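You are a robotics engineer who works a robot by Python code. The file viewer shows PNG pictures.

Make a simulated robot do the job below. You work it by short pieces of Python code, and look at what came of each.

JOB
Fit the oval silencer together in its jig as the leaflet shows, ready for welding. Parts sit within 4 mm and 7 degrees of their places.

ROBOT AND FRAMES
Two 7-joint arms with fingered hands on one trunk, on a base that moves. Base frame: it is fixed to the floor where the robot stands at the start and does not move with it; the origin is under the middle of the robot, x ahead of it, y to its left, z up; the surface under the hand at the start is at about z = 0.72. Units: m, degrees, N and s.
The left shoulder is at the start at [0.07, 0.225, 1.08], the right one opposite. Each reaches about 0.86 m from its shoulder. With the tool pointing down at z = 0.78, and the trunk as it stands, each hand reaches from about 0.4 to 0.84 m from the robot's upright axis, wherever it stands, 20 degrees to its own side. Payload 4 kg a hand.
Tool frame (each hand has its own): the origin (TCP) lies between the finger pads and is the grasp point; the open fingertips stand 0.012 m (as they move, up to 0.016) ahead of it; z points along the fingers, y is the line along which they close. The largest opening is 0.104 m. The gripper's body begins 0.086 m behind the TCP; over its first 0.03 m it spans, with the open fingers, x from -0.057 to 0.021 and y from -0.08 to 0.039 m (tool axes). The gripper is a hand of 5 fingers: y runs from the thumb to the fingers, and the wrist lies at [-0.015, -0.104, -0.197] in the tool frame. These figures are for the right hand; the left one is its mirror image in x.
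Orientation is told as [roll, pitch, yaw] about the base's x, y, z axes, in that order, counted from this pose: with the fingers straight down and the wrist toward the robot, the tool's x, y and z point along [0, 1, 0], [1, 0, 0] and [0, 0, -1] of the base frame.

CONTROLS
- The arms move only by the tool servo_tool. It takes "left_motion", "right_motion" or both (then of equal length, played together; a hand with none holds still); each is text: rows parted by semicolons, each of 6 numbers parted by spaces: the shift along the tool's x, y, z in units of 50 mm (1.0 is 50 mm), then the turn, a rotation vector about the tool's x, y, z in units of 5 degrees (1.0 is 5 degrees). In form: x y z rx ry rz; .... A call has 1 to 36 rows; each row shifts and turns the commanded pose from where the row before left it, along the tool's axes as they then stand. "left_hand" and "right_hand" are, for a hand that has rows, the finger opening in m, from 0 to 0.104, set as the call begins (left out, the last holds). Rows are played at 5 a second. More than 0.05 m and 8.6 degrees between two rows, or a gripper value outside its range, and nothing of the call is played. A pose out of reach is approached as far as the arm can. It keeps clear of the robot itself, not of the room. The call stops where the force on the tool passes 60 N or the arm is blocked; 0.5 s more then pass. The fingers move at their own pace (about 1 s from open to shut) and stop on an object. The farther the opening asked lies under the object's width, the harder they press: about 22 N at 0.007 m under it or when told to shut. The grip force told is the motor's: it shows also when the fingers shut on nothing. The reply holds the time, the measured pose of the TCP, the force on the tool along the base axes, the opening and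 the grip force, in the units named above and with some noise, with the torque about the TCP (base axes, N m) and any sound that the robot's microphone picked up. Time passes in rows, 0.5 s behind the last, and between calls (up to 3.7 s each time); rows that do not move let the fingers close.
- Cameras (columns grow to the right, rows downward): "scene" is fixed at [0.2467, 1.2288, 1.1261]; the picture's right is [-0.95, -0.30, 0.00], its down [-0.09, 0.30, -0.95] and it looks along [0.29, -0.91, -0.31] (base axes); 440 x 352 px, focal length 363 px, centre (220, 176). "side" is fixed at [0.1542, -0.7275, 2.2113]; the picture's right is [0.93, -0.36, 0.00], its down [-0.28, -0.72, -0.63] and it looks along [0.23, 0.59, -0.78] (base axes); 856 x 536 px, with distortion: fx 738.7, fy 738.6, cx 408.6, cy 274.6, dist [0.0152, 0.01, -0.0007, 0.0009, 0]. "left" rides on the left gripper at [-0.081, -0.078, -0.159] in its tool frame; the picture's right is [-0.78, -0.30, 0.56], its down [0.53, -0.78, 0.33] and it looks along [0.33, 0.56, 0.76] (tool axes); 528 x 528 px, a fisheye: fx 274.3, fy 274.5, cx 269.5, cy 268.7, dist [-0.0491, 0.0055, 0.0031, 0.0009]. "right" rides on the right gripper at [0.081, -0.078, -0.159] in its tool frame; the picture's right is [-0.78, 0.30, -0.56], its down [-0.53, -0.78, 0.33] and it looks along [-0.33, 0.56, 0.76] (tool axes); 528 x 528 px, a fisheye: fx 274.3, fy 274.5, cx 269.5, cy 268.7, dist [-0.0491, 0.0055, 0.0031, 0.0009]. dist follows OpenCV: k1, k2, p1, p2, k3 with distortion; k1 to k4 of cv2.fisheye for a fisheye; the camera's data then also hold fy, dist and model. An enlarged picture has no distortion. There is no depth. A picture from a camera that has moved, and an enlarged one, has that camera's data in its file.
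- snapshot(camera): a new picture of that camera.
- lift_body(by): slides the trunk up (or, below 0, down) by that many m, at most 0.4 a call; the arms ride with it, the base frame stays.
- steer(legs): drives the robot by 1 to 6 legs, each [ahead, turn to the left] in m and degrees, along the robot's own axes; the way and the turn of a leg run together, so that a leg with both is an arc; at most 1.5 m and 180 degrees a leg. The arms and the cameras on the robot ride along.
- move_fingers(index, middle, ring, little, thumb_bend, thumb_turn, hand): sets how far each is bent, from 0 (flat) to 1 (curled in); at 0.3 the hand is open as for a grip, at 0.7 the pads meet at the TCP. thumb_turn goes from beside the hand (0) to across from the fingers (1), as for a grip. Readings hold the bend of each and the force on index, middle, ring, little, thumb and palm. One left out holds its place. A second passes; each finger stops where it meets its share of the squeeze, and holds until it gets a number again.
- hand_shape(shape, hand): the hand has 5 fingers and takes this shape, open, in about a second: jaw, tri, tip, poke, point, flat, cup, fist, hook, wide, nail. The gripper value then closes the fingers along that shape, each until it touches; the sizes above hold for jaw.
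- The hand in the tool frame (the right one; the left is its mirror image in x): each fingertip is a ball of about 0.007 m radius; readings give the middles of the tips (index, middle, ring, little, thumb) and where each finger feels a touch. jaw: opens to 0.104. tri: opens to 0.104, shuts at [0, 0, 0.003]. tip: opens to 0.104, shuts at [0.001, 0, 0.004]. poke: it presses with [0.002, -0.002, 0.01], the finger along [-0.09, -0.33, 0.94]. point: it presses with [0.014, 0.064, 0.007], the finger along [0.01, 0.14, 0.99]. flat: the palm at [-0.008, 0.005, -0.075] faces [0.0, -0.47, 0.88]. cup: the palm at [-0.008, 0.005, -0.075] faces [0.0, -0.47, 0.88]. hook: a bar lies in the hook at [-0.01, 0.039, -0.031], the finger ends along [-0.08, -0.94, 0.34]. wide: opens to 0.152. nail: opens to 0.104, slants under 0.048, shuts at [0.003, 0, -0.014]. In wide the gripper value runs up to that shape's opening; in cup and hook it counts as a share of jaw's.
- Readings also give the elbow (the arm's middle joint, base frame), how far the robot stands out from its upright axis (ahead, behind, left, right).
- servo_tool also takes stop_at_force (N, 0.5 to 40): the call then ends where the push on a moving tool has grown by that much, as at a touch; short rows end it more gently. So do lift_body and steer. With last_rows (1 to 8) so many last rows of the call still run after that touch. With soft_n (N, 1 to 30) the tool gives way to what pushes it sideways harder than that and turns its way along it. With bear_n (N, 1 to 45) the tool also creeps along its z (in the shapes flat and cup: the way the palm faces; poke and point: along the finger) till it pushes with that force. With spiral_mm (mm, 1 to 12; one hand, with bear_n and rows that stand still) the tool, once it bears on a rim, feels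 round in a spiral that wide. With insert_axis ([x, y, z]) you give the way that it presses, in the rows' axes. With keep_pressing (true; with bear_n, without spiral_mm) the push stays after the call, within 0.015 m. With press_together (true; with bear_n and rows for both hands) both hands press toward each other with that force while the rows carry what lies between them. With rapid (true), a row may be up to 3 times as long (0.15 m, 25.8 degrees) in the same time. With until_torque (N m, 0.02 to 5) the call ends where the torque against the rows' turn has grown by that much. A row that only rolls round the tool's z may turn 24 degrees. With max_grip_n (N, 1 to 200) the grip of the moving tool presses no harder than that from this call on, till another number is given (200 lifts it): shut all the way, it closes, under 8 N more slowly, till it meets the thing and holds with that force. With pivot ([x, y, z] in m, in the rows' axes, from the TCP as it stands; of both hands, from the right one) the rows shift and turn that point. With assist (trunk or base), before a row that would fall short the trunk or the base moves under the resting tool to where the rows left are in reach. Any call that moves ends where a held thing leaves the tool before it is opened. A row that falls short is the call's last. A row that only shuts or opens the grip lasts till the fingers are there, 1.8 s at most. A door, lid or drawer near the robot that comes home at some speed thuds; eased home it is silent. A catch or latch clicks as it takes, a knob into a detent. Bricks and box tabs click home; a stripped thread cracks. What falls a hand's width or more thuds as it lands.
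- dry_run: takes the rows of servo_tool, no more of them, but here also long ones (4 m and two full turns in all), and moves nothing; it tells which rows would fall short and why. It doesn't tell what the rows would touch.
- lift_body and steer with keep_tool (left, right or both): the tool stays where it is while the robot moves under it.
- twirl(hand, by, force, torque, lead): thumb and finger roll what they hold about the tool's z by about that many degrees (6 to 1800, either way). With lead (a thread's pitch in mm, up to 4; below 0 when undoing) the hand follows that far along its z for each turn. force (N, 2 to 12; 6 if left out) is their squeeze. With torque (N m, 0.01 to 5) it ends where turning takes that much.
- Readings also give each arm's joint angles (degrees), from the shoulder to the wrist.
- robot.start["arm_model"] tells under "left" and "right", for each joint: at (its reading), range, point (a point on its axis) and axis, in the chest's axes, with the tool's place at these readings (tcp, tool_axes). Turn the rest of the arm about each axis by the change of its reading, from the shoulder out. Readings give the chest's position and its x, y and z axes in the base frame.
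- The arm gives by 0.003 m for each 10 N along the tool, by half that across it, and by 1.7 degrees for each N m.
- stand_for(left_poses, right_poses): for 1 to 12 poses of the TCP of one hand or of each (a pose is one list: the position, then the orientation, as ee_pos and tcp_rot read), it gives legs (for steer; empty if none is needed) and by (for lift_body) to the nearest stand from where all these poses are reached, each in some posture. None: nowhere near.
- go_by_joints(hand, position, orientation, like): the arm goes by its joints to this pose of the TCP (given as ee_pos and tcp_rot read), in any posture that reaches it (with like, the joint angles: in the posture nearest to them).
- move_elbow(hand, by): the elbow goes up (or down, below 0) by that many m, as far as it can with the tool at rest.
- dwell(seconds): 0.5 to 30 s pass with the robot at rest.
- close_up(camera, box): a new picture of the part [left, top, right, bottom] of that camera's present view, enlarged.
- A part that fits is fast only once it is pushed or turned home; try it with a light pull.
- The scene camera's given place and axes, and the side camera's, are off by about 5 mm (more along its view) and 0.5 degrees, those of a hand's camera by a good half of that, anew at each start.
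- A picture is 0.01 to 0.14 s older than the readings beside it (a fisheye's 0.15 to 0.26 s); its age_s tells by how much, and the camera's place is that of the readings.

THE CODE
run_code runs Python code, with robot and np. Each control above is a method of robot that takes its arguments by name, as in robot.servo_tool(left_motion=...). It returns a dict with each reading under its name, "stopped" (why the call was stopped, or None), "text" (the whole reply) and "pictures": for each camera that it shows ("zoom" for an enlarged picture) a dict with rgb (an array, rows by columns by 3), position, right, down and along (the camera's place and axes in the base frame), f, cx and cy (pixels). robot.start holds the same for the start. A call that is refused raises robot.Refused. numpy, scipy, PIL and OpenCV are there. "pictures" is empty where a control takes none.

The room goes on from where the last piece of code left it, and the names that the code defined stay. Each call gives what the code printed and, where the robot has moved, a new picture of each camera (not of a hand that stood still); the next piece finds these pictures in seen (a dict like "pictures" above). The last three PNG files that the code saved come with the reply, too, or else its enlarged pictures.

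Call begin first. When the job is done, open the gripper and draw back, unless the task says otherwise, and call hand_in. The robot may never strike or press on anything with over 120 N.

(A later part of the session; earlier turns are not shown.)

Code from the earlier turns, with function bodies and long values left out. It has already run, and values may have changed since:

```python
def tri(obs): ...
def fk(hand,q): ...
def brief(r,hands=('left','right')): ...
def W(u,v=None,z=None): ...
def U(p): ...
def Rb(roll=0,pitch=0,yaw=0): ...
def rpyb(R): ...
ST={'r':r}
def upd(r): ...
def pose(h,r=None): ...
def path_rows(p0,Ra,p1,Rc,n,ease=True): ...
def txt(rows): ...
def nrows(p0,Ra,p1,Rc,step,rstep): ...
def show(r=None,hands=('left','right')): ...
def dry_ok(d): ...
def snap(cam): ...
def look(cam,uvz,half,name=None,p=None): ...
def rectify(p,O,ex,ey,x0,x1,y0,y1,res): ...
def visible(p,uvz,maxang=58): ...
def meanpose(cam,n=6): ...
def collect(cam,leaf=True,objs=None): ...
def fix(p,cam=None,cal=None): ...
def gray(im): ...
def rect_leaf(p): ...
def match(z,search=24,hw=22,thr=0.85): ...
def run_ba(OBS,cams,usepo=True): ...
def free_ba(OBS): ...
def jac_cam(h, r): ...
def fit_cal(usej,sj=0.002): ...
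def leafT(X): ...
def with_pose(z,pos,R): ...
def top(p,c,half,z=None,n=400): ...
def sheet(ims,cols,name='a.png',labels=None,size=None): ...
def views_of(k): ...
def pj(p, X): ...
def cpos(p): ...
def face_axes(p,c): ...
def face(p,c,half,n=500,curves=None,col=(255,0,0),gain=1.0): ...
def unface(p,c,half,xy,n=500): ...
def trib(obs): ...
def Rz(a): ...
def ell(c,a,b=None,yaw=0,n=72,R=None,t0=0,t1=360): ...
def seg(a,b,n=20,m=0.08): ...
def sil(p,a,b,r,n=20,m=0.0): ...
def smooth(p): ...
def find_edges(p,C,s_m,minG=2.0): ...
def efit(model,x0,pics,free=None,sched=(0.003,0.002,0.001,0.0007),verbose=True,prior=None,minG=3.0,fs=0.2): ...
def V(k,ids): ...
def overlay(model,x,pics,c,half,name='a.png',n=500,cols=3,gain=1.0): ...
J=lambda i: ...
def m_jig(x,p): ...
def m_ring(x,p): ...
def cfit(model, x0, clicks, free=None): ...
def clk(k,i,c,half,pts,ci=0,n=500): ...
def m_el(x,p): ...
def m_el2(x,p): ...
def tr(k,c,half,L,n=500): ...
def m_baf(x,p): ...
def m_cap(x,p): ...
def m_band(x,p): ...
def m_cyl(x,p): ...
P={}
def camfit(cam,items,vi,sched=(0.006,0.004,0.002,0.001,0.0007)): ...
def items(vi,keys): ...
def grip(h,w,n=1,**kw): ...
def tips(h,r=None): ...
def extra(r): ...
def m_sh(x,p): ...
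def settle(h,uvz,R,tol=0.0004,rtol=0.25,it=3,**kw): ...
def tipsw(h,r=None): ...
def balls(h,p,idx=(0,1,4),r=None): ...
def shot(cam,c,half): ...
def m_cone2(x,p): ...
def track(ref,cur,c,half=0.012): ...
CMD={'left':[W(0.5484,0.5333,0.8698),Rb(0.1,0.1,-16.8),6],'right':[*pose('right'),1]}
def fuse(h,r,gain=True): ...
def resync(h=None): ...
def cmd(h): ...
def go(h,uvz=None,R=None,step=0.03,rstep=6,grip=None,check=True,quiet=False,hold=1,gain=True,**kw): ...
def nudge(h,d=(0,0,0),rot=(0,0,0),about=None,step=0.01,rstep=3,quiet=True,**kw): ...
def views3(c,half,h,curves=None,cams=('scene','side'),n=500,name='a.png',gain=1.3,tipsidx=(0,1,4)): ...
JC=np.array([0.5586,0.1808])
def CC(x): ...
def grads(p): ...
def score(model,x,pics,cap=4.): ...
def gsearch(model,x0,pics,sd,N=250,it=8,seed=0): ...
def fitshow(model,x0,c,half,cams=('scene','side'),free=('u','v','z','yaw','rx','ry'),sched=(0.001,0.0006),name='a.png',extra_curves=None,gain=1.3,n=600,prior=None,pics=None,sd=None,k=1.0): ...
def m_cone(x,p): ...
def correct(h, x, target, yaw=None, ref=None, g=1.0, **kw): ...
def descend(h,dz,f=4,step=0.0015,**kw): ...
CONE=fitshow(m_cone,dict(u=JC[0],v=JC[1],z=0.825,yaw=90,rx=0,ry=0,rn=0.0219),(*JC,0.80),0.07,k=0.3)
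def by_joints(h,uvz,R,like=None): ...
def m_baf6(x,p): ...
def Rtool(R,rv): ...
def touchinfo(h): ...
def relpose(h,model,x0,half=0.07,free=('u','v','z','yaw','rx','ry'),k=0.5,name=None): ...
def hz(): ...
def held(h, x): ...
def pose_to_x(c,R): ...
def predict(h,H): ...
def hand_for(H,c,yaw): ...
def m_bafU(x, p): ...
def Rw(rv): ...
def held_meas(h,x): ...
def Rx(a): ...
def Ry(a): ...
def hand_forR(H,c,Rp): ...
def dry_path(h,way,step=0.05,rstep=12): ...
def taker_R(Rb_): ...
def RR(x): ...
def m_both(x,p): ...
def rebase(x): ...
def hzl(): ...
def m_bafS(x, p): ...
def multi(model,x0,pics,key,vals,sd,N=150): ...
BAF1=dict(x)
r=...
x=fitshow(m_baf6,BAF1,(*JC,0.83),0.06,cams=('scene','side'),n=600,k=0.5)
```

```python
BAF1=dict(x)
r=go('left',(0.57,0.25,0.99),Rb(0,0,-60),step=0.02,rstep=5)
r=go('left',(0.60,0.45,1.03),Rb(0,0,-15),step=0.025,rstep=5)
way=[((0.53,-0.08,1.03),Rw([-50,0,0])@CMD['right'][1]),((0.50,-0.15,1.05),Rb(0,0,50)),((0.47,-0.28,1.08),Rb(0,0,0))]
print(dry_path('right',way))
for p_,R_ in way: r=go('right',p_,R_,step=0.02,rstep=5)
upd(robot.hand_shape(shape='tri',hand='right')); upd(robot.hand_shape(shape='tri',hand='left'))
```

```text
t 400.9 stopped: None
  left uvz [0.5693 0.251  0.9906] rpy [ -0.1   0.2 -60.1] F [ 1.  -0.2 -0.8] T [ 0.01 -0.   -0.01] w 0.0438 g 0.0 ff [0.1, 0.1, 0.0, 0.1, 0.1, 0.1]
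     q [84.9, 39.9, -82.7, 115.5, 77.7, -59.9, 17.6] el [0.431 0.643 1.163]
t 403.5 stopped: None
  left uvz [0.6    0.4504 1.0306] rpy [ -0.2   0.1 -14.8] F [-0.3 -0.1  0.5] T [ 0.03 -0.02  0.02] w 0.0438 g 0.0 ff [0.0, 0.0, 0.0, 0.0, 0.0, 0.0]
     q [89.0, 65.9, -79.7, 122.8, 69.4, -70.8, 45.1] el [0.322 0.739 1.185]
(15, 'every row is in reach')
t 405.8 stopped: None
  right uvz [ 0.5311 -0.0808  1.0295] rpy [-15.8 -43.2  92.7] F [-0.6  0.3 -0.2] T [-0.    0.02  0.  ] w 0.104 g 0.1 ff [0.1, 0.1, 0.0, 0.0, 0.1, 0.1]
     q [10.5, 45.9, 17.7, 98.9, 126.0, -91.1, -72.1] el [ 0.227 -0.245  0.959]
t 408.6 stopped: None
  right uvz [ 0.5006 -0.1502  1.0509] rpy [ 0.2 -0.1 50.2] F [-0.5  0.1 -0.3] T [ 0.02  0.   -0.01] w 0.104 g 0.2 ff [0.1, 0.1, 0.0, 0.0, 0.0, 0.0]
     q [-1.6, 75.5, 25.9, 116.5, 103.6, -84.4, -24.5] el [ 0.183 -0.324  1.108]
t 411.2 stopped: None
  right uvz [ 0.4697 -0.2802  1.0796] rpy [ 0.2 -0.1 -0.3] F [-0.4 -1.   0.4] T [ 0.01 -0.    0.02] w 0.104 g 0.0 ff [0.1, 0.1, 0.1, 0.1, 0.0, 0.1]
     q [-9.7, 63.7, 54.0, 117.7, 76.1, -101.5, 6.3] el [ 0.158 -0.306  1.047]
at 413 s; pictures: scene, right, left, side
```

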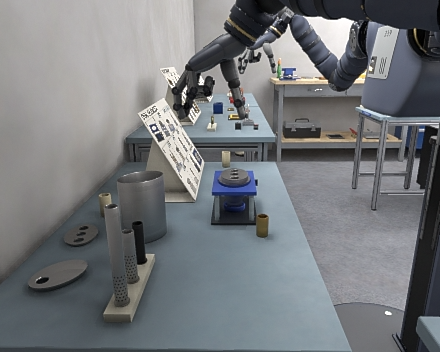

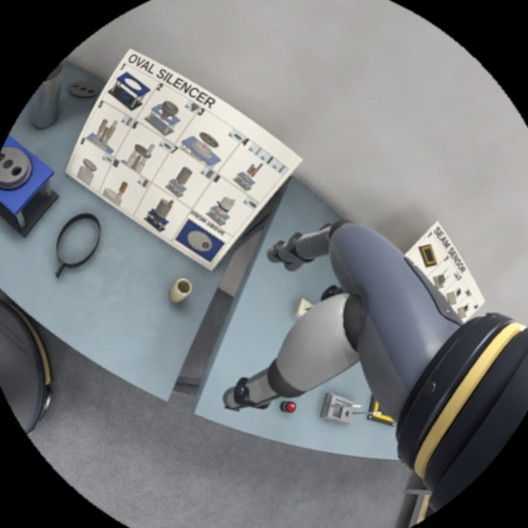

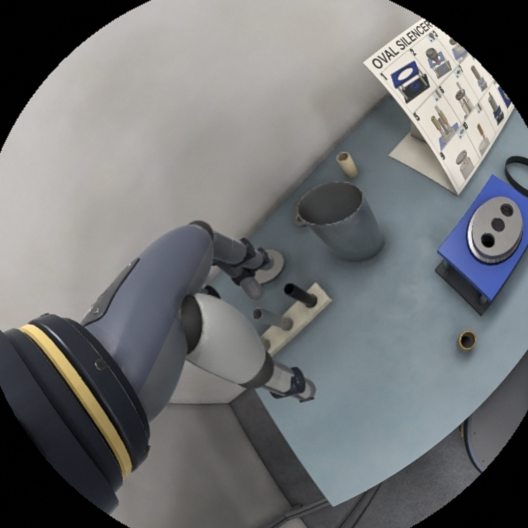

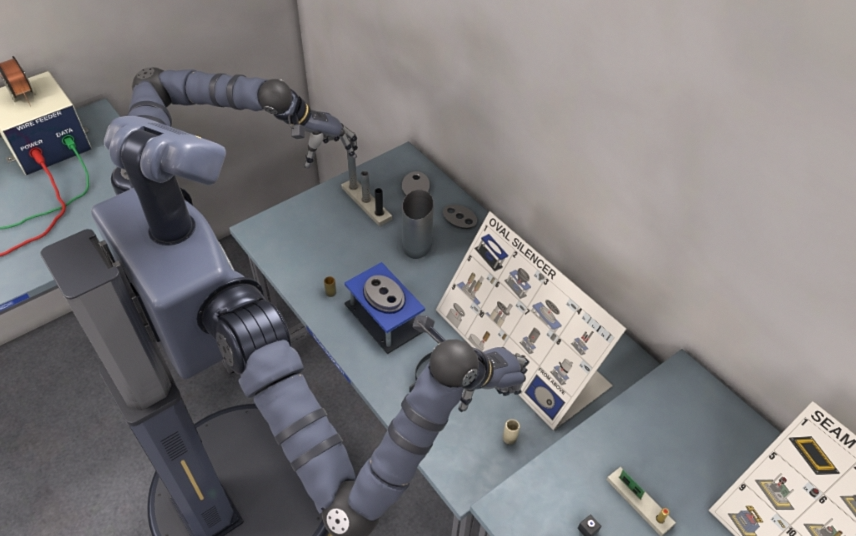

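```python
def pre_tube(key,depth=0.013,R=None,w=0.046):
    t=P[key]; R=Rb(0,0,0) if R is None else R; R=Rtool(R,[-1.0,0,0])
    c=np.array([t['u']-0.0005,t['v'],t['z']-depth+0.0037])
    go('left',(c[0],c[1],max(c[2]+0.06,0.95)),R,grip=w,step=0.02,quiet=True)
    go('left',c+[0,0,0.03],R,step=0.012,quiet=True)
    r=go('left',c,R,step=0.005,stop_at_force=2,hold=2)
    T=tipsw('left')[[0,1,4]]; print('tips rel',(T-CC(t))*1000)
    return views3(c,0.045,'left',lambda p:m_cyl(dict(t,L=0.05),p),('scene','side','left'))
_=pre_tube('black')
```

```text
t 421.6 stopped: None
  left uvz [0.7476 0.4776 0.8121] rpy [-0.1 -1.  -0.3] F [-0.2  0.5  0.1] T [-0.02  0.01  0.03] w 0.0462 g 0.1 ff [0.0, 0.0, 0.1, 0.0, 0.0, 0.0]
     q [69.0, 45.5, -88.6, 83.2, 45.3, -48.0, 54.8] el [0.399 0.665 1.093]
tips rel [[ 28.7349  -8.3968 -10.5795]
 [ 29.2371   9.7001 -11.004 ]
 [-32.4216   1.2251 -10.7639]]
at 422 s; pictures: scene, left, side, a.png
```

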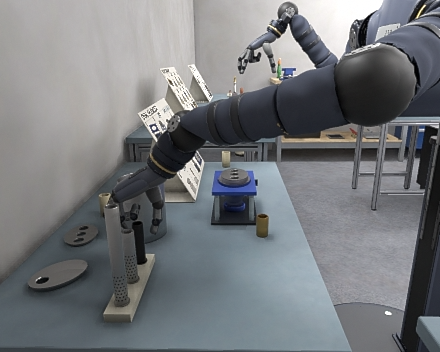

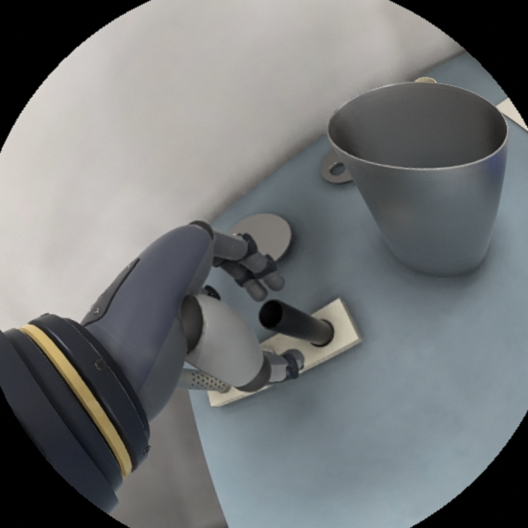

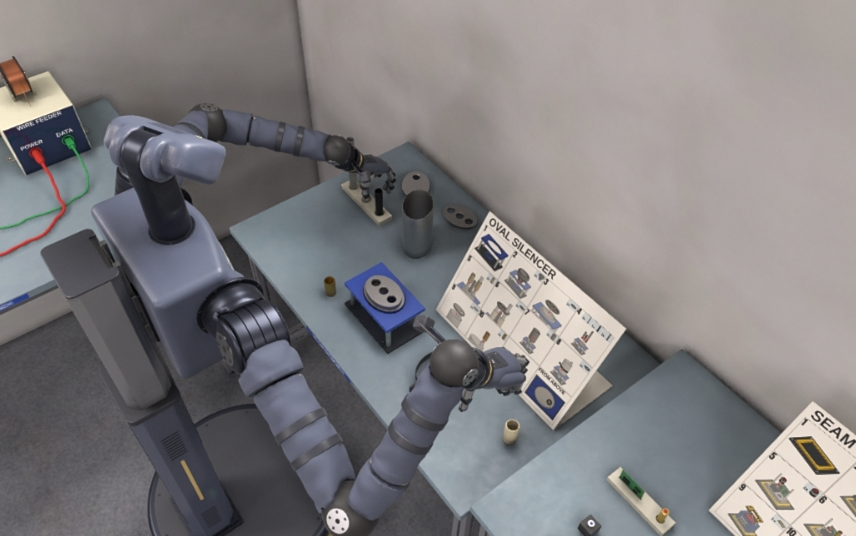

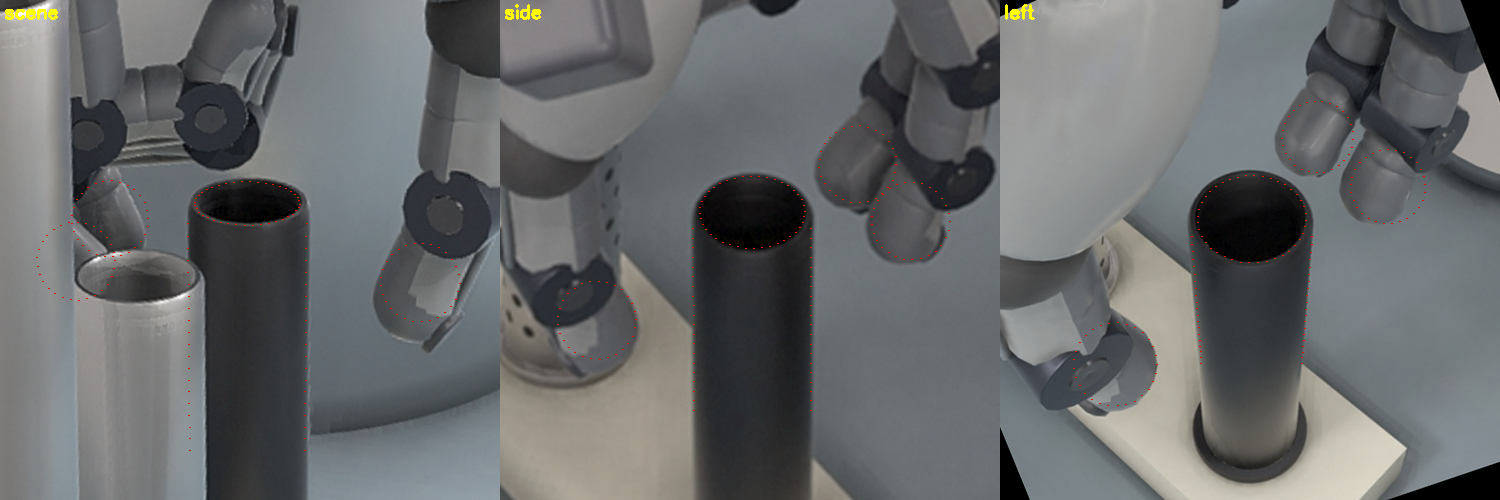

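```python
def m_tube(x,p):  # origin: centre of the bottom end
    c=CC(x);R=RR(x);ax=R[:,2]; d=(cpos(p)-c)@R; az=np.degrees(np.arctan2(d[1],d[0]))
    return sil(p,c+(x['hc']+0.006)*ax,c+(x['L']-x.get('top',0.026))*ax,x['r'],30)+sil(p,c+0.002*ax,c+(x['hc']-0.006)*ax,x['r'],5)+[ell(c,x['rb'],R=R,n=24,t0=az-70,t1=az+70),ell(c+x['hc']*ax,x['rc'],R=R,n=30,t0=az-105,t1=az+105)]
r=nudge('left',(0.0008,-0.0004,0))
r=grip('left',0.024,4,max_grip_n=3); r=grip('left',0.005,7,max_grip_n=10); show(r,('left',)); touchinfo('left')
r=nudge('left',(0,0,0.028),step=0.002,hold=2,stop_at_force=4,quiet=False); touchinfo('left')
_=views3((0.7488,0.4766,0.79),0.06,None,None,('scene','side','left'),n=600)
```

```text
t 428.2 stopped: None
  left uvz [0.7484 0.4763 0.8112] rpy [-0.1 -1.  -0.3] F [ 0.1 -0.1 -0. ] T [-0.02 -0.01  0.01] w 0.0196 g 7.2 ff [3.0, 1.8, 0.0, 0.0, 4.4, 0.0]
     q [69.0, 45.3, -88.6, 83.2, 45.2, -48.1, 54.9] el [0.396 0.67  1.09 ]
     idx c [-8.  16.5  3.8] touch-c [ 1.5 -5.4  0.3] F 3.0
     mid c [ 8.4 13.6  2.9] touch-c [-5.  -3.4  0.1] F 1.8
     thb c [ -0.1 -15.7   1.6] touch-c [-1.7  6.5  0.2] F 4.4
t 431.6 stopped: None
  left uvz [0.7481 0.4781 0.8382] rpy [ 0.  -1.1  0. ] F [-0.5  0.  -0.9] T [0.01 0.02 0.  ] w 0.0155 g 10.3 ff [5.1, 2.6, 0.1, 0.0, 7.2, 0.0]
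     q [72.5, 46.8, -89.3, 85.8, 47.8, -50.7, 54.5] el [0.397 0.67  1.108]
     idx c [-8.8 14.8  3.6] touch-c [ 1.2 -3.8 -0.3] F 5.1
     mid c [ 9.2 13.4  3.1] touch-c [-3.3 -4.1 -0.6] F 2.6
     thb c [ -0.1 -15.7   1.6] touch-c [-0.5  5.7  1.5] F 7.2
at 432 s; pictures: scene, left, side, a.png
```

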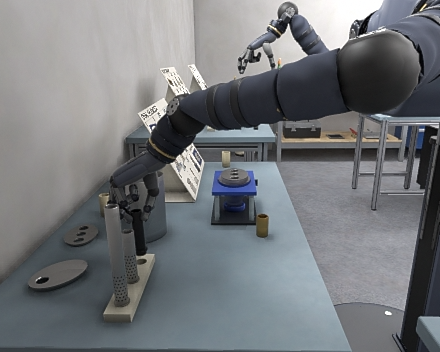

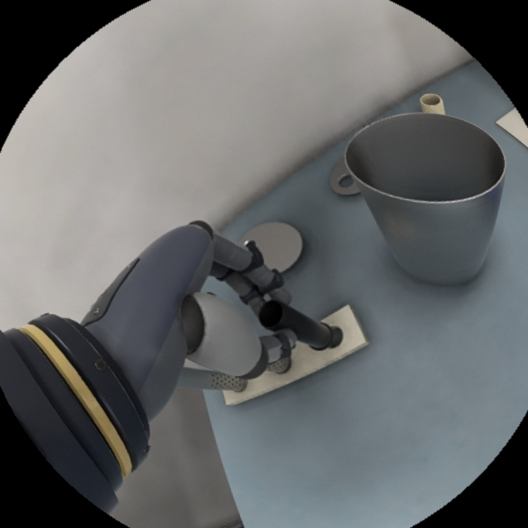

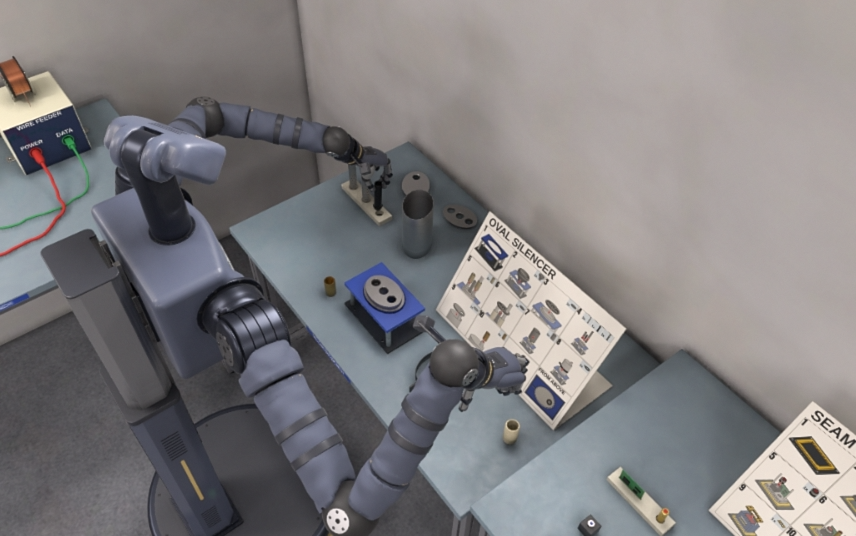

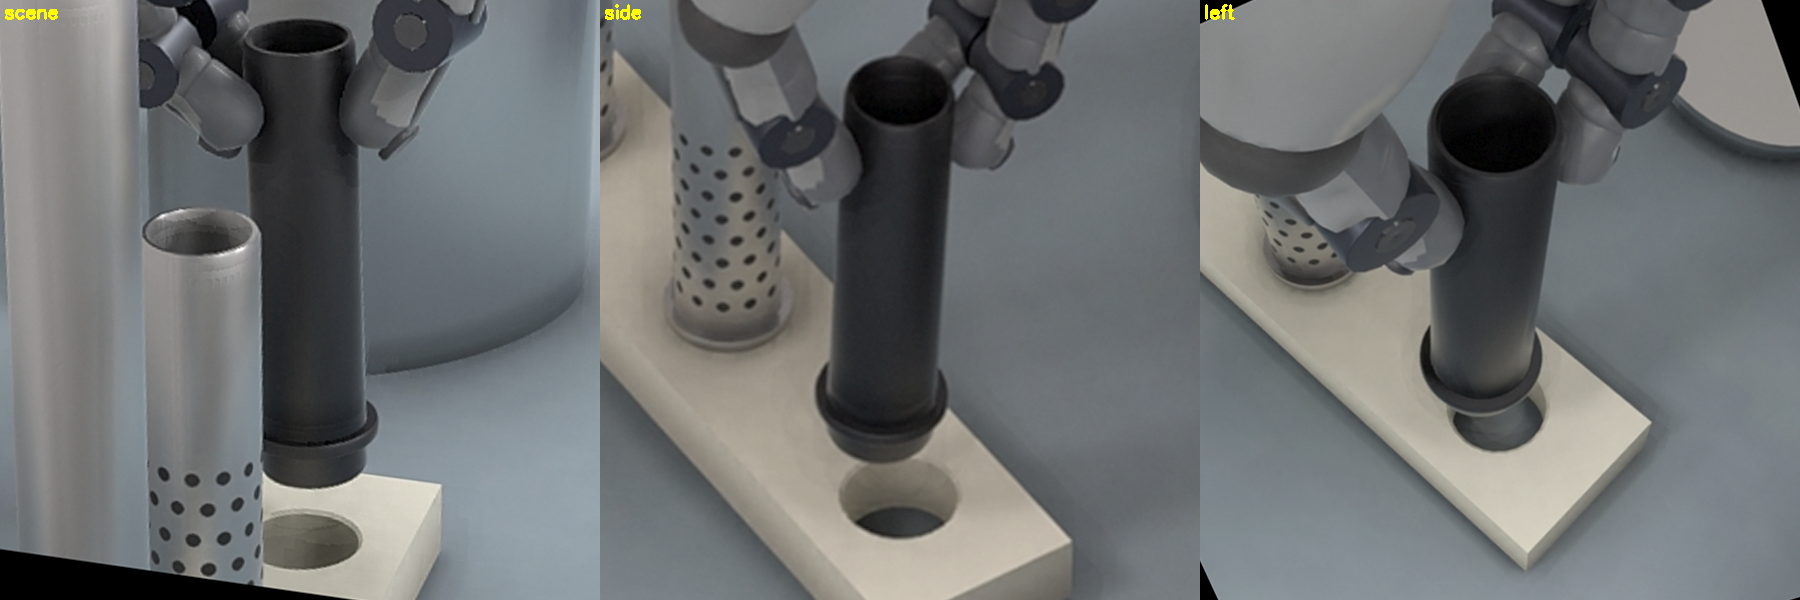

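```python
def hole(k): return CC(BAF1)+k*0.032*(Rz(BAF1['yaw'])@[1,0,0])   # k=+1 left, -1 right
Rg=Rb(0,-1,0)
r=go('left',(0.70,0.47,0.93),Rg,step=0.012,quiet=True)
r=go('left',(0.60,0.30,0.945),Rg,step=0.015,quiet=True)
r=go('left',(hole(0)[0],hole(0)[1],0.935),Rg,step=0.012,hold=3)
TB=dict(hc=0.0115,L=0.094,r=0.0108,rb=0.0100,rc=0.013)
x=fitshow(m_tube,dict(TB,u=hole(0)[0]-0.003,v=hole(0)[1],z=0.850,rx=0,ry=2),(*JC,0.88),0.065,cams=('scene','side'),free=('u','v','z','rx','ry','hc','r','rb','rc'),sd=dict(u=0.003,v=0.003,z=0.002,rx=2,ry=2,hc=0.001),n=700,gain=1.6)
```

```text
t 442.5 stopped: None
  left uvz [0.5582 0.1799 0.9341] rpy [ 0.  -1.1  0. ] F [ 0.1  0.1 -1.3] T [-0.01 -0.02  0.01] w 0.0146 g 9.5 ff [6.0, 2.5, 0.0, 0.1, 7.3, 0.0]
     q [79.8, 13.6, -89.1, 114.6, 42.6, -98.7, 96.8] el [0.49  0.504 1.119]
{'u': 0.5569, 'v': 0.179, 'z': 0.8505, 'rx': 0.1389, 'ry': 0.9365, 'hc': 0.011, 'r': 0.0106, 'rb': 0.0103, 'rc': 0.0133} | mad mm [(0.11, 123), (0.1, 110)]
at 443 s; pictures: scene, left, side, a.png
```

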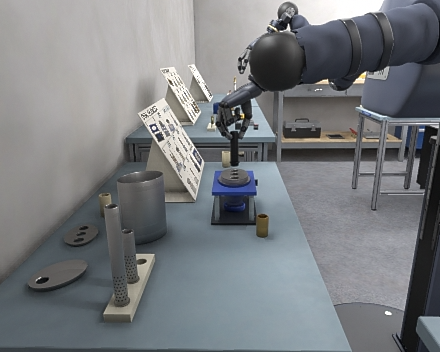

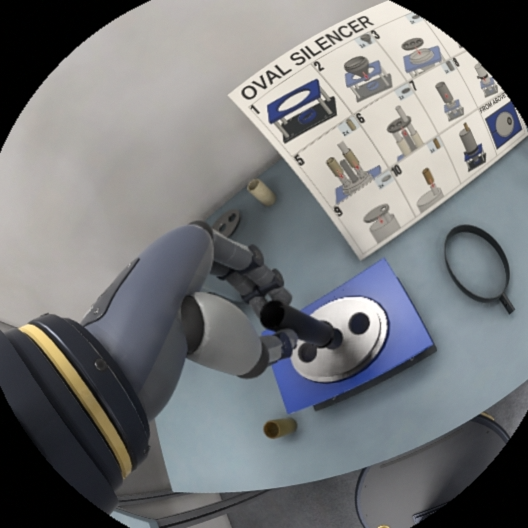

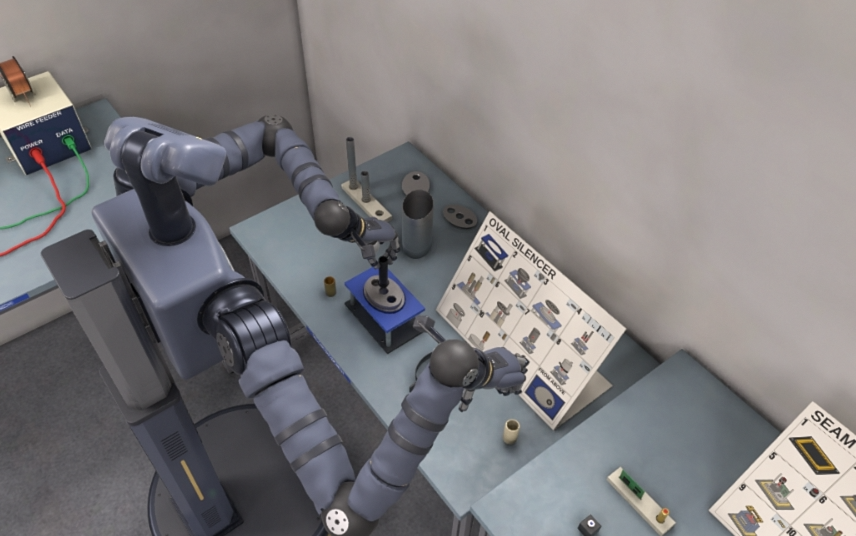

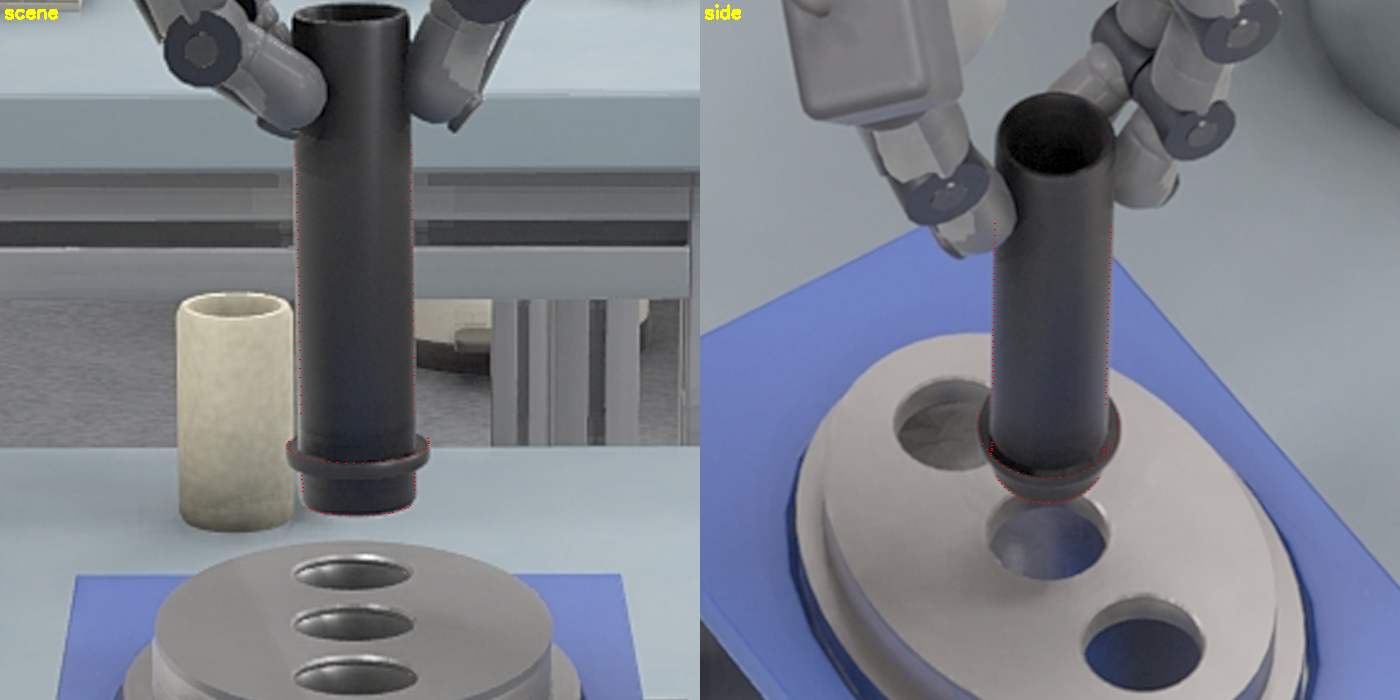

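```python
import inspect
correct('left',x,(*hole(0)[:2],0.831))
x0=dict(x,u=hole(0)[0],v=hole(0)[1],z=0.831,rx=0,ry=0)
x=fitshow(m_tube,x0,(hole(0)[0],hole(0)[1],0.865),0.06,free=('u','v','z','rx','ry'),k=0.4)
print(x, hole(0))
```

```text
correct d mm [  1.    1.3 -19.5] rot [-0.14 -0.94  0.  ]
{'u': 0.5574, 'v': 0.1804, 'z': 0.831, 'rx': 0.1851, 'ry': -0.0088} | mad mm [(0.11, 123), (0.11, 110)]
{'hc': np.float64(0.011012222773879584), 'L': 0.094, 'r': np.float64(0.010564544801387247), 'rb': np.float64(0.010287211886315786), 'rc': np.float64(0.013261282592943695), 'u': np.float64(0.5573616413259843), 'v': np.float64(0.18044751770694398), 'z': np.float64(0.8310391233160354), 'rx': np.float64(0.1850959249717347), 'ry': np.float64(-0.008835599389291321)} [0.5579 0.1803 0.8269]
at 446 s; pictures: scene, left, side, a.png
```

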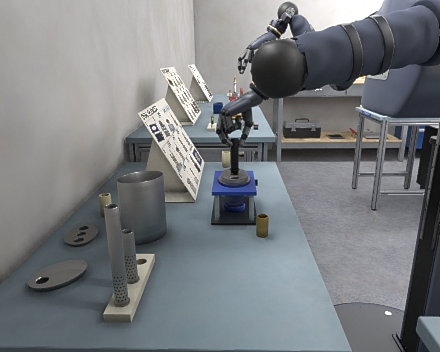

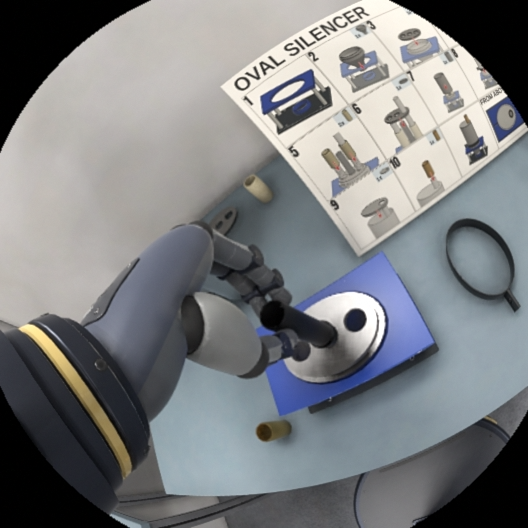

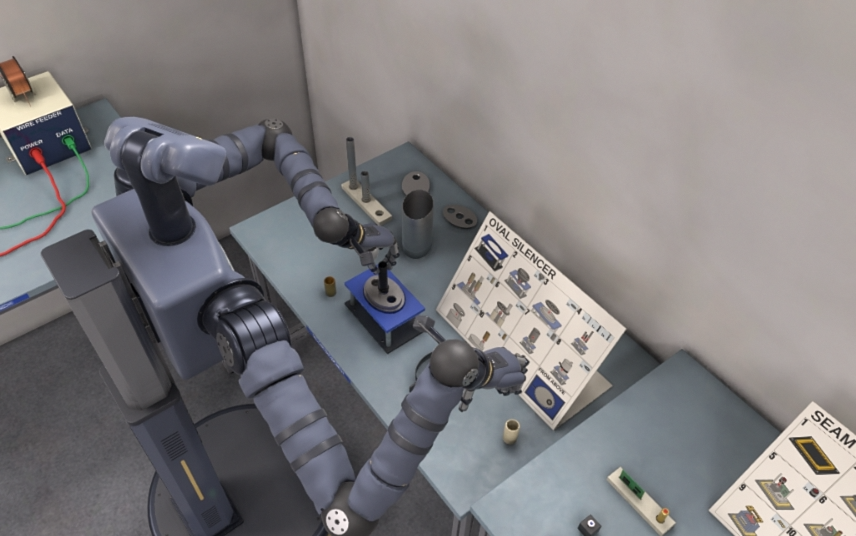

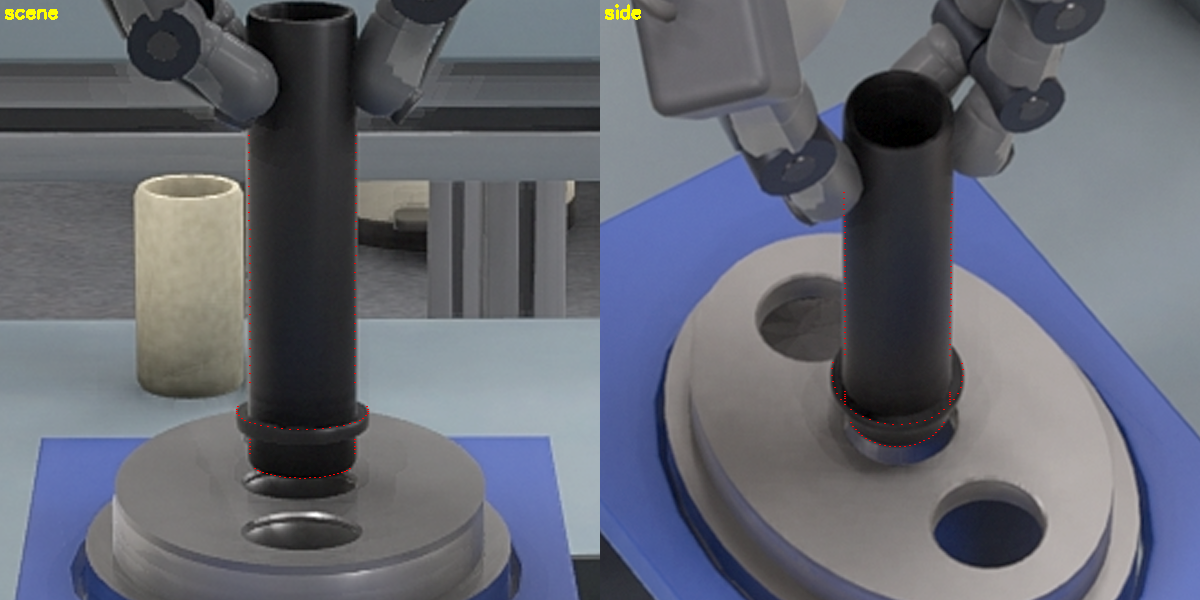

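```python
nudge('left',(0.0004,0,0))
st=descend('left',0.0150,f=3,step=0.0015)
x0=dict(x,u=hole(0)[0],v=hole(0)[1],z=0.818,rx=0,ry=0)
x=fitshow(m_tube,x0,(hole(0)[0],hole(0)[1],0.865),0.06,free=('u','v','z','rx','ry'),k=0.3)
print(cmd('left')[0])
```

```text
>> stopped in row 11 (left hand): the force on the tool changed by as much as was asked; the commanded pose now lies on the row's line, as far along as the tool got
stopped: stopped in row 11 (left hand): the force on the tool changed by as much as was asked; the commanded pose now lies on the row's line, as far along as the tool got
t 451.5 stopped: None
  left uvz [0.5583 0.1823 0.9029] rpy [ 0.  -1.7 -0. ] F [0.1 0.5 1.2] T [ 0.06 -0.01  0.01] w 0.0147 g 9.8 ff [6.4, 2.8, 0.0, 0.1, 7.7, 0.1]
     q [76.6, 13.8, -92.3, 114.0, 37.5, -96.7, 98.0] el [0.484 0.505 1.101]
{'u': 0.5578, 'v': 0.1804, 'z': 0.8158, 'rx': 1.056, 'ry': -0.345} | mad mm [(0.2, 123), (0.15, 104)]
[0.5582 0.1824 0.903 ]
at 452 s; pictures: scene, left, side, a.png
```

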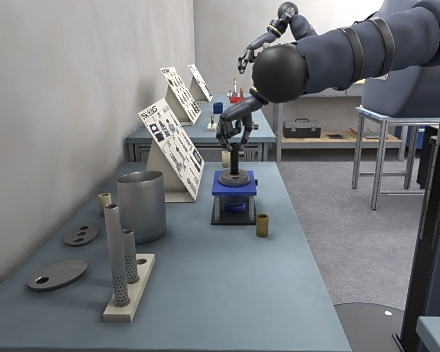

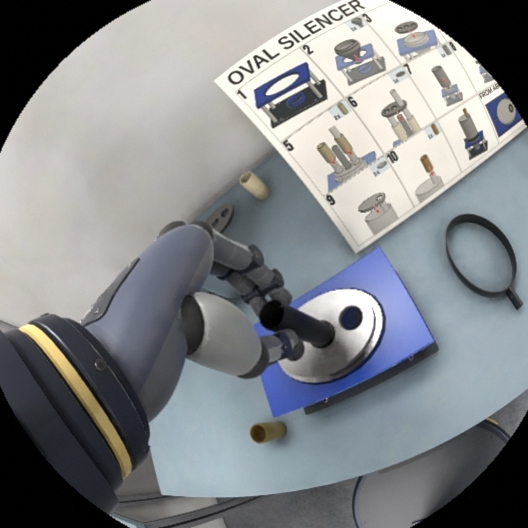

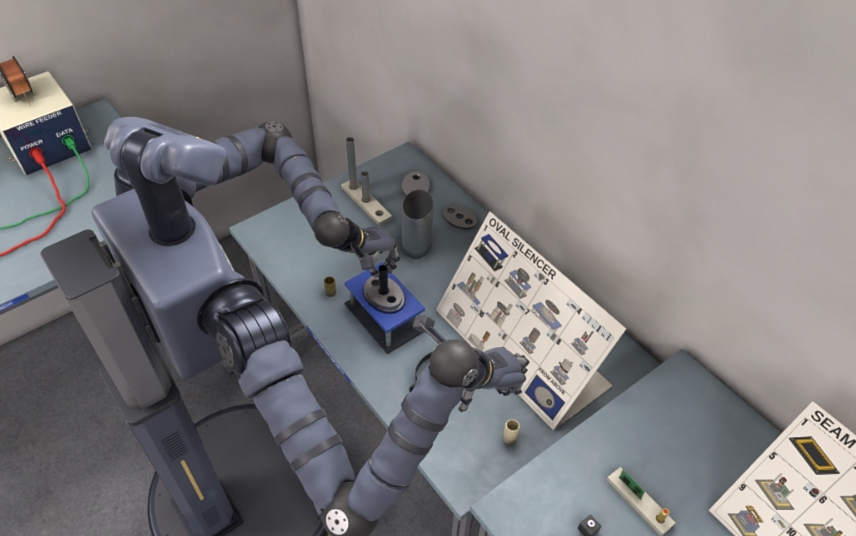

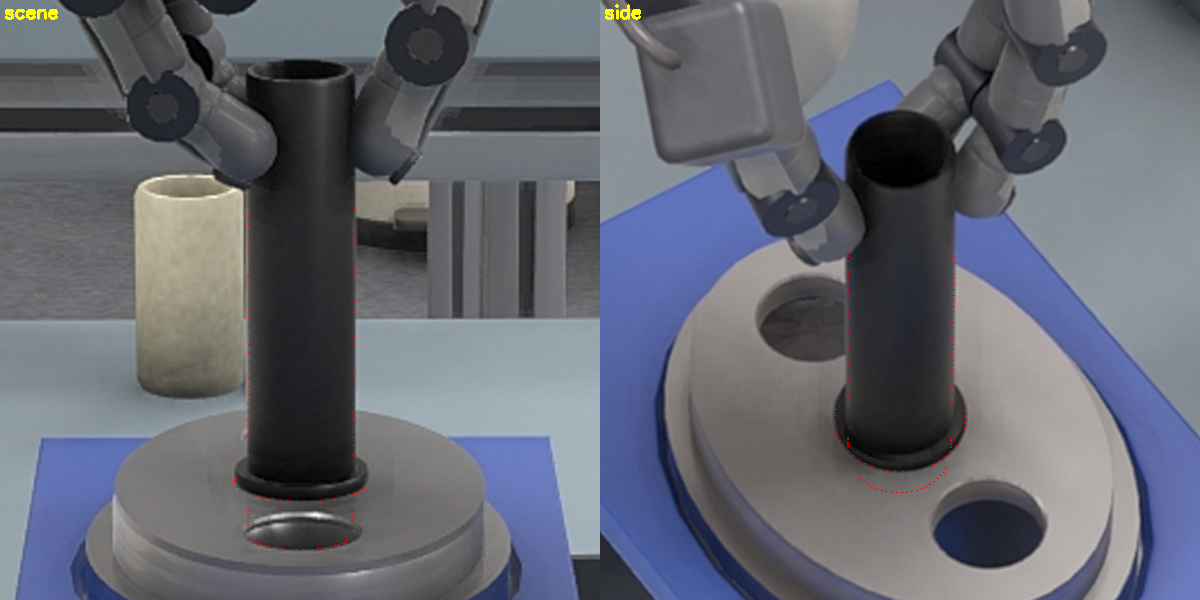

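```python
grip('left',0.046,5)
nudge('left',(0,0,0.03),step=0.006)
nudge('left',(0,0,0.04),step=0.02)
def m_tubeS(x,p):  # seated tube
    c=CC(x);R=RR(x);ax=R[:,2]; d=(cpos(p)-c)@R; az=np.degrees(np.arctan2(d[1],d[0]))
    return sil(p,c+(x['hc']+0.008+x.get('bot',0))*ax,c+(x['L']-0.003)*ax,x['r'],40)+[ell(c+x['L']*ax,x['r'],R=R,n=24,t0=az+110,t1=az+250),ell(c+x['L']*ax,x['r']-0.0013,R=R,n=24,t0=az-70,t1=az+70)]
xs=fitshow(m_tubeS,dict(x,L=0.099),(hole(0)[0],hole(0)[1],0.87),0.06,free=('u','v','rx','ry','L'),k=0.3)
BLK=xs
```

```text
{'u': 0.5582, 'v': 0.1802, 'rx': 1.1275, 'ry': -0.9632, 'L': 0.0988} | mad mm [(0.29, 88), (0.17, 126)]
at 458 s; pictures: scene, left, side, a.png
```

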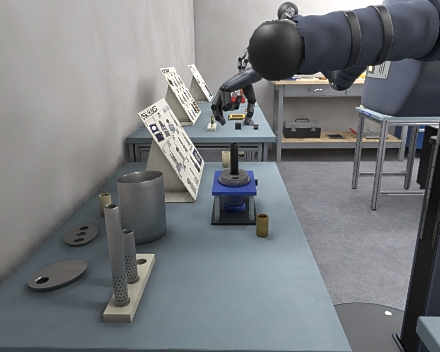

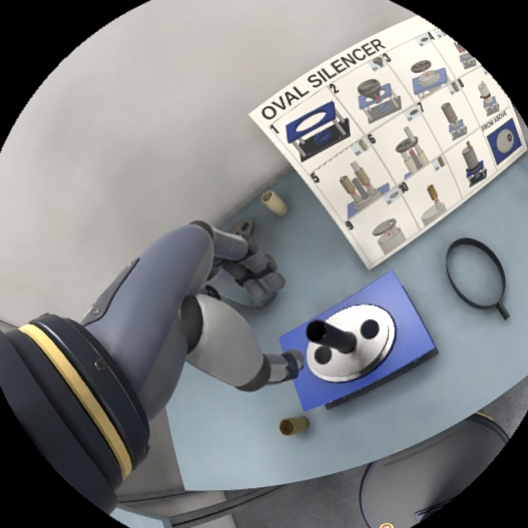

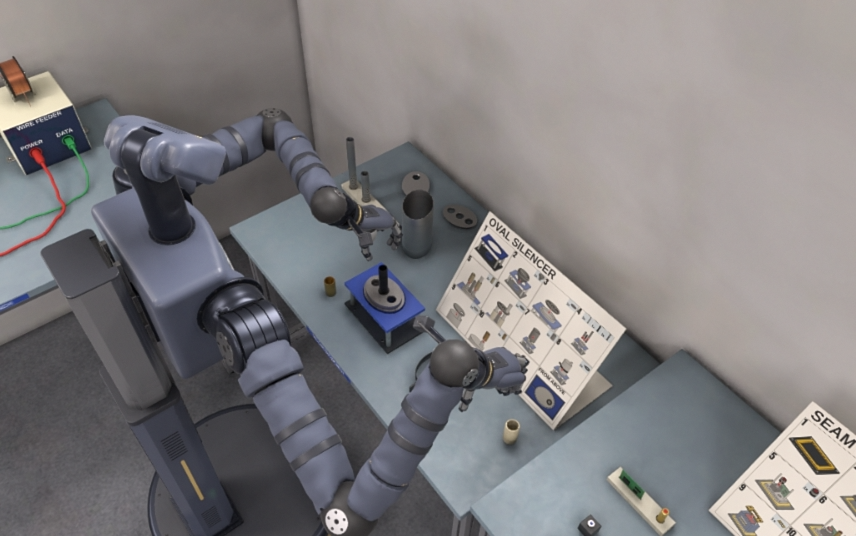

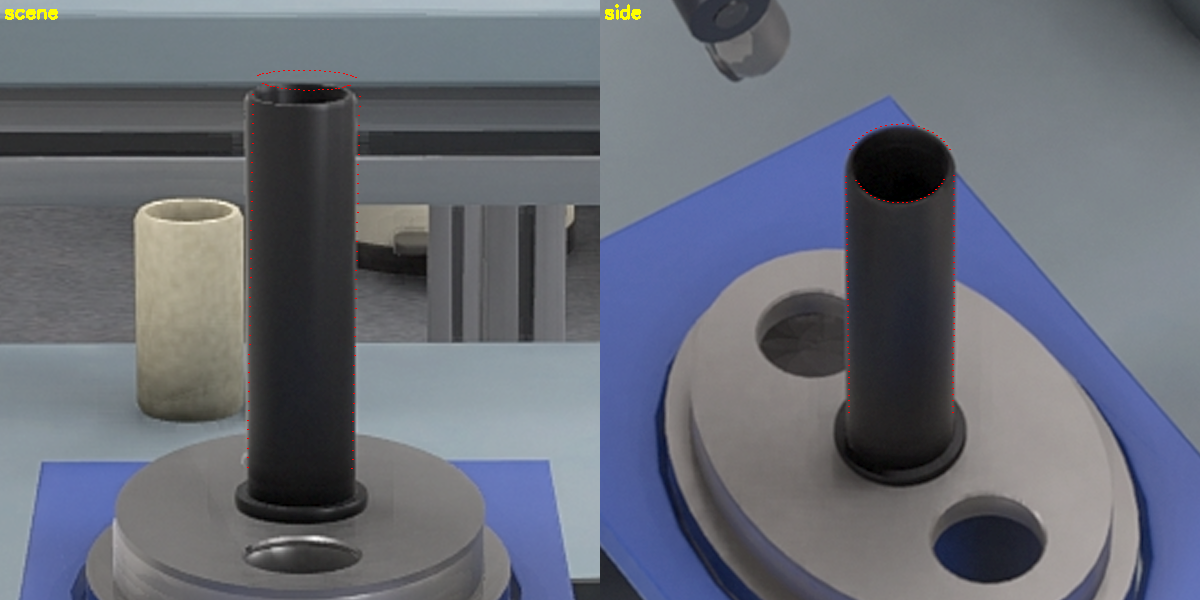

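```python
xs=efit(m_tubeS,dict(x,L=0.096,rx=0,ry=0,u=0.5579,v=0.1803),ST['pics'],free=['u','v','rx','ry','L'],sched=(0.001,0.0006)); BLK=xs
go('left',(0.58,0.25,1.0),Rb(0,0,0),step=0.025,quiet=True)
go('left',(0.70,0.52,1.0),Rb(0,0,0),step=0.03,quiet=True)
go('left',(0.7477,0.6061,0.98),Rb(0,0,0),step=0.025)
pics=pre_tube('long',depth=0.015)
```

```text
{'u': 0.5574, 'v': 0.1788, 'rx': -0.7395, 'ry': 0.1263, 'L': 0.0958} | mad mm [(0.12, 124), (0.12, 127)]
t 465.6 stopped: None
  left uvz [0.7473 0.6067 0.9803] rpy [-0.1  0.1  0.1] F [ 0.3  0.3 -0.1] T [ 0.01  0.02 -0.02] w 0.046 g 0.0 ff [0.0, 0.0, 0.0, 0.0, 0.0, 0.0]
     q [79.1, 59.4, -74.5, 82.7, 68.8, -61.4, 25.4] el [0.351 0.721 1.15 ]
t 469.4 stopped: None
  left uvz [0.7478 0.606  0.8991] rpy [ 0.1 -0.8  0.1] F [-0.1  0.3 -0.2] T [ 0.01 -0.   -0.03] w 0.046 g 0.1 ff [0.1, 0.0, 0.0, 0.0, 0.0, 0.0]
     q [70.3, 58.8, -75.8, 81.5, 63.4, -51.2, 28.4] el [0.347 0.718 1.119]
tips rel [[ 30.4998  -9.0097 -15.1358]
 [ 29.3499   8.1858 -13.7213]
 [-30.8296  -0.1192 -14.5761]]
at 470 s; pictures: scene, left, side, a.png
```

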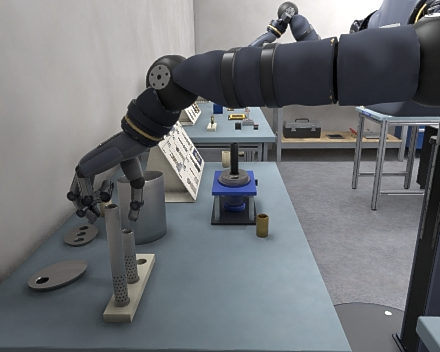

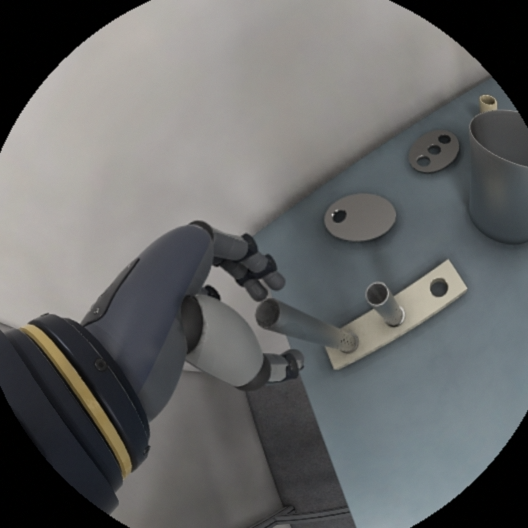

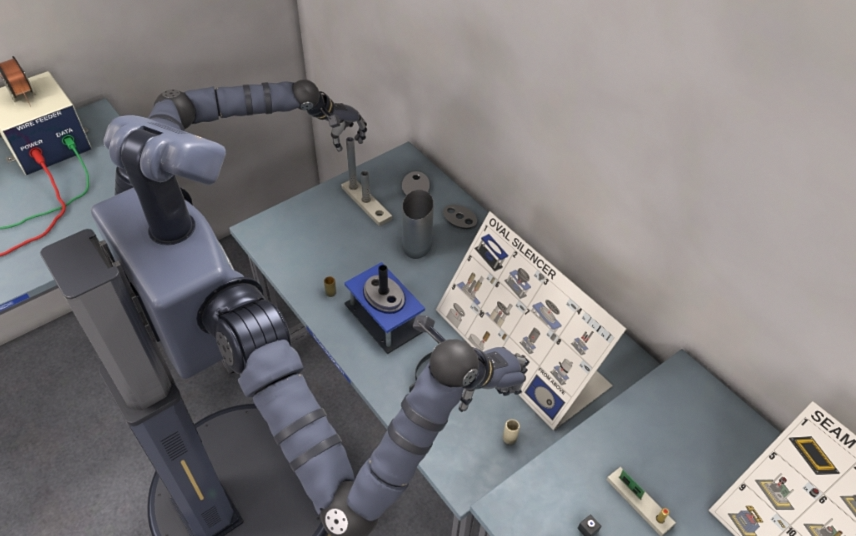

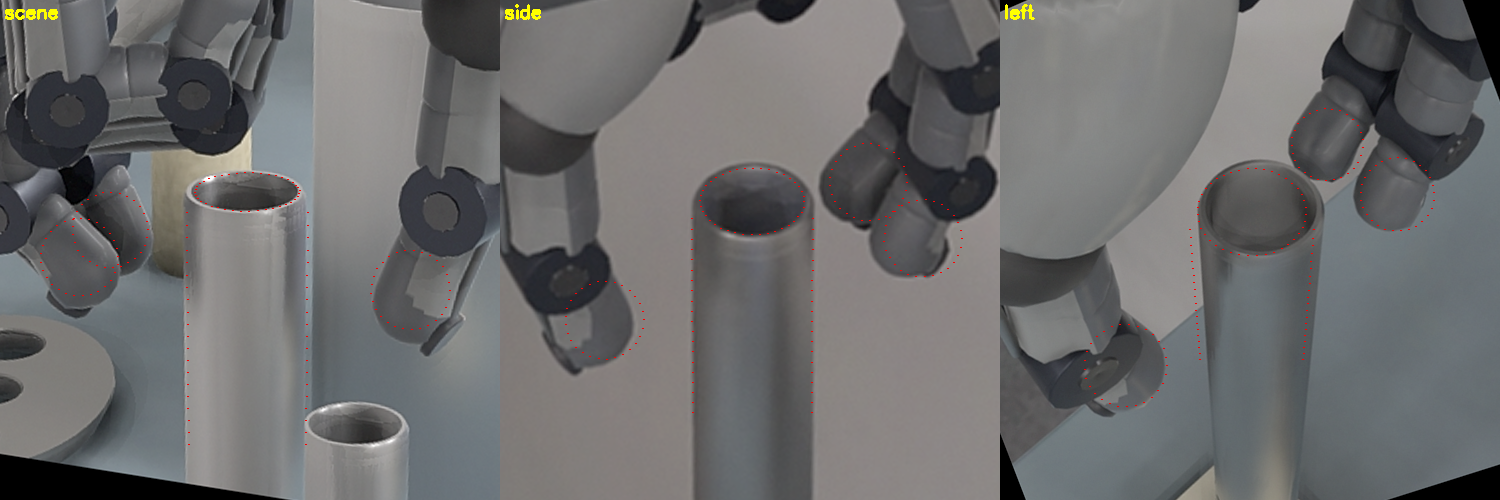

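```python
nudge('left',(0.0003,-0.0018,0))
grip('left',0.024,4,max_grip_n=3); r=grip('left',0.005,7,max_grip_n=12); show(r,('left',)); touchinfo('left')
t=P['long']
pics=views3(CC(t)-[0,0,0.012],0.045,'left',lambda p:m_cyl(dict(t,L=0.05),p),('scene','side','left'))
```

```text
t 476.1 stopped: None
  left uvz [0.7468 0.6045 0.8988] rpy [-0.  -0.8  0.1] F [ 0.2 -0.   0.2] T [-0.04 -0.03 -0.01] w 0.0132 g 12.1 ff [6.3, 6.0, 0.0, 0.0, 11.1, 0.1]
     q [70.3, 58.7, -75.8, 81.6, 63.3, -51.3, 28.6] el [0.347 0.718 1.119]
     idx c [-8.8 13.1  3.8] touch-c [ 2.3 -3.1 -0.7] F 6.3
     mid c [ 8.5 13.1  3.8] touch-c [-2.3 -2.4  0.5] F 6.0
     thb c [  0.3 -16.2   3.3] touch-c [-0.6  6.6 -0.7] F 11.1
at 476 s; pictures: scene, left, side, a.png
```

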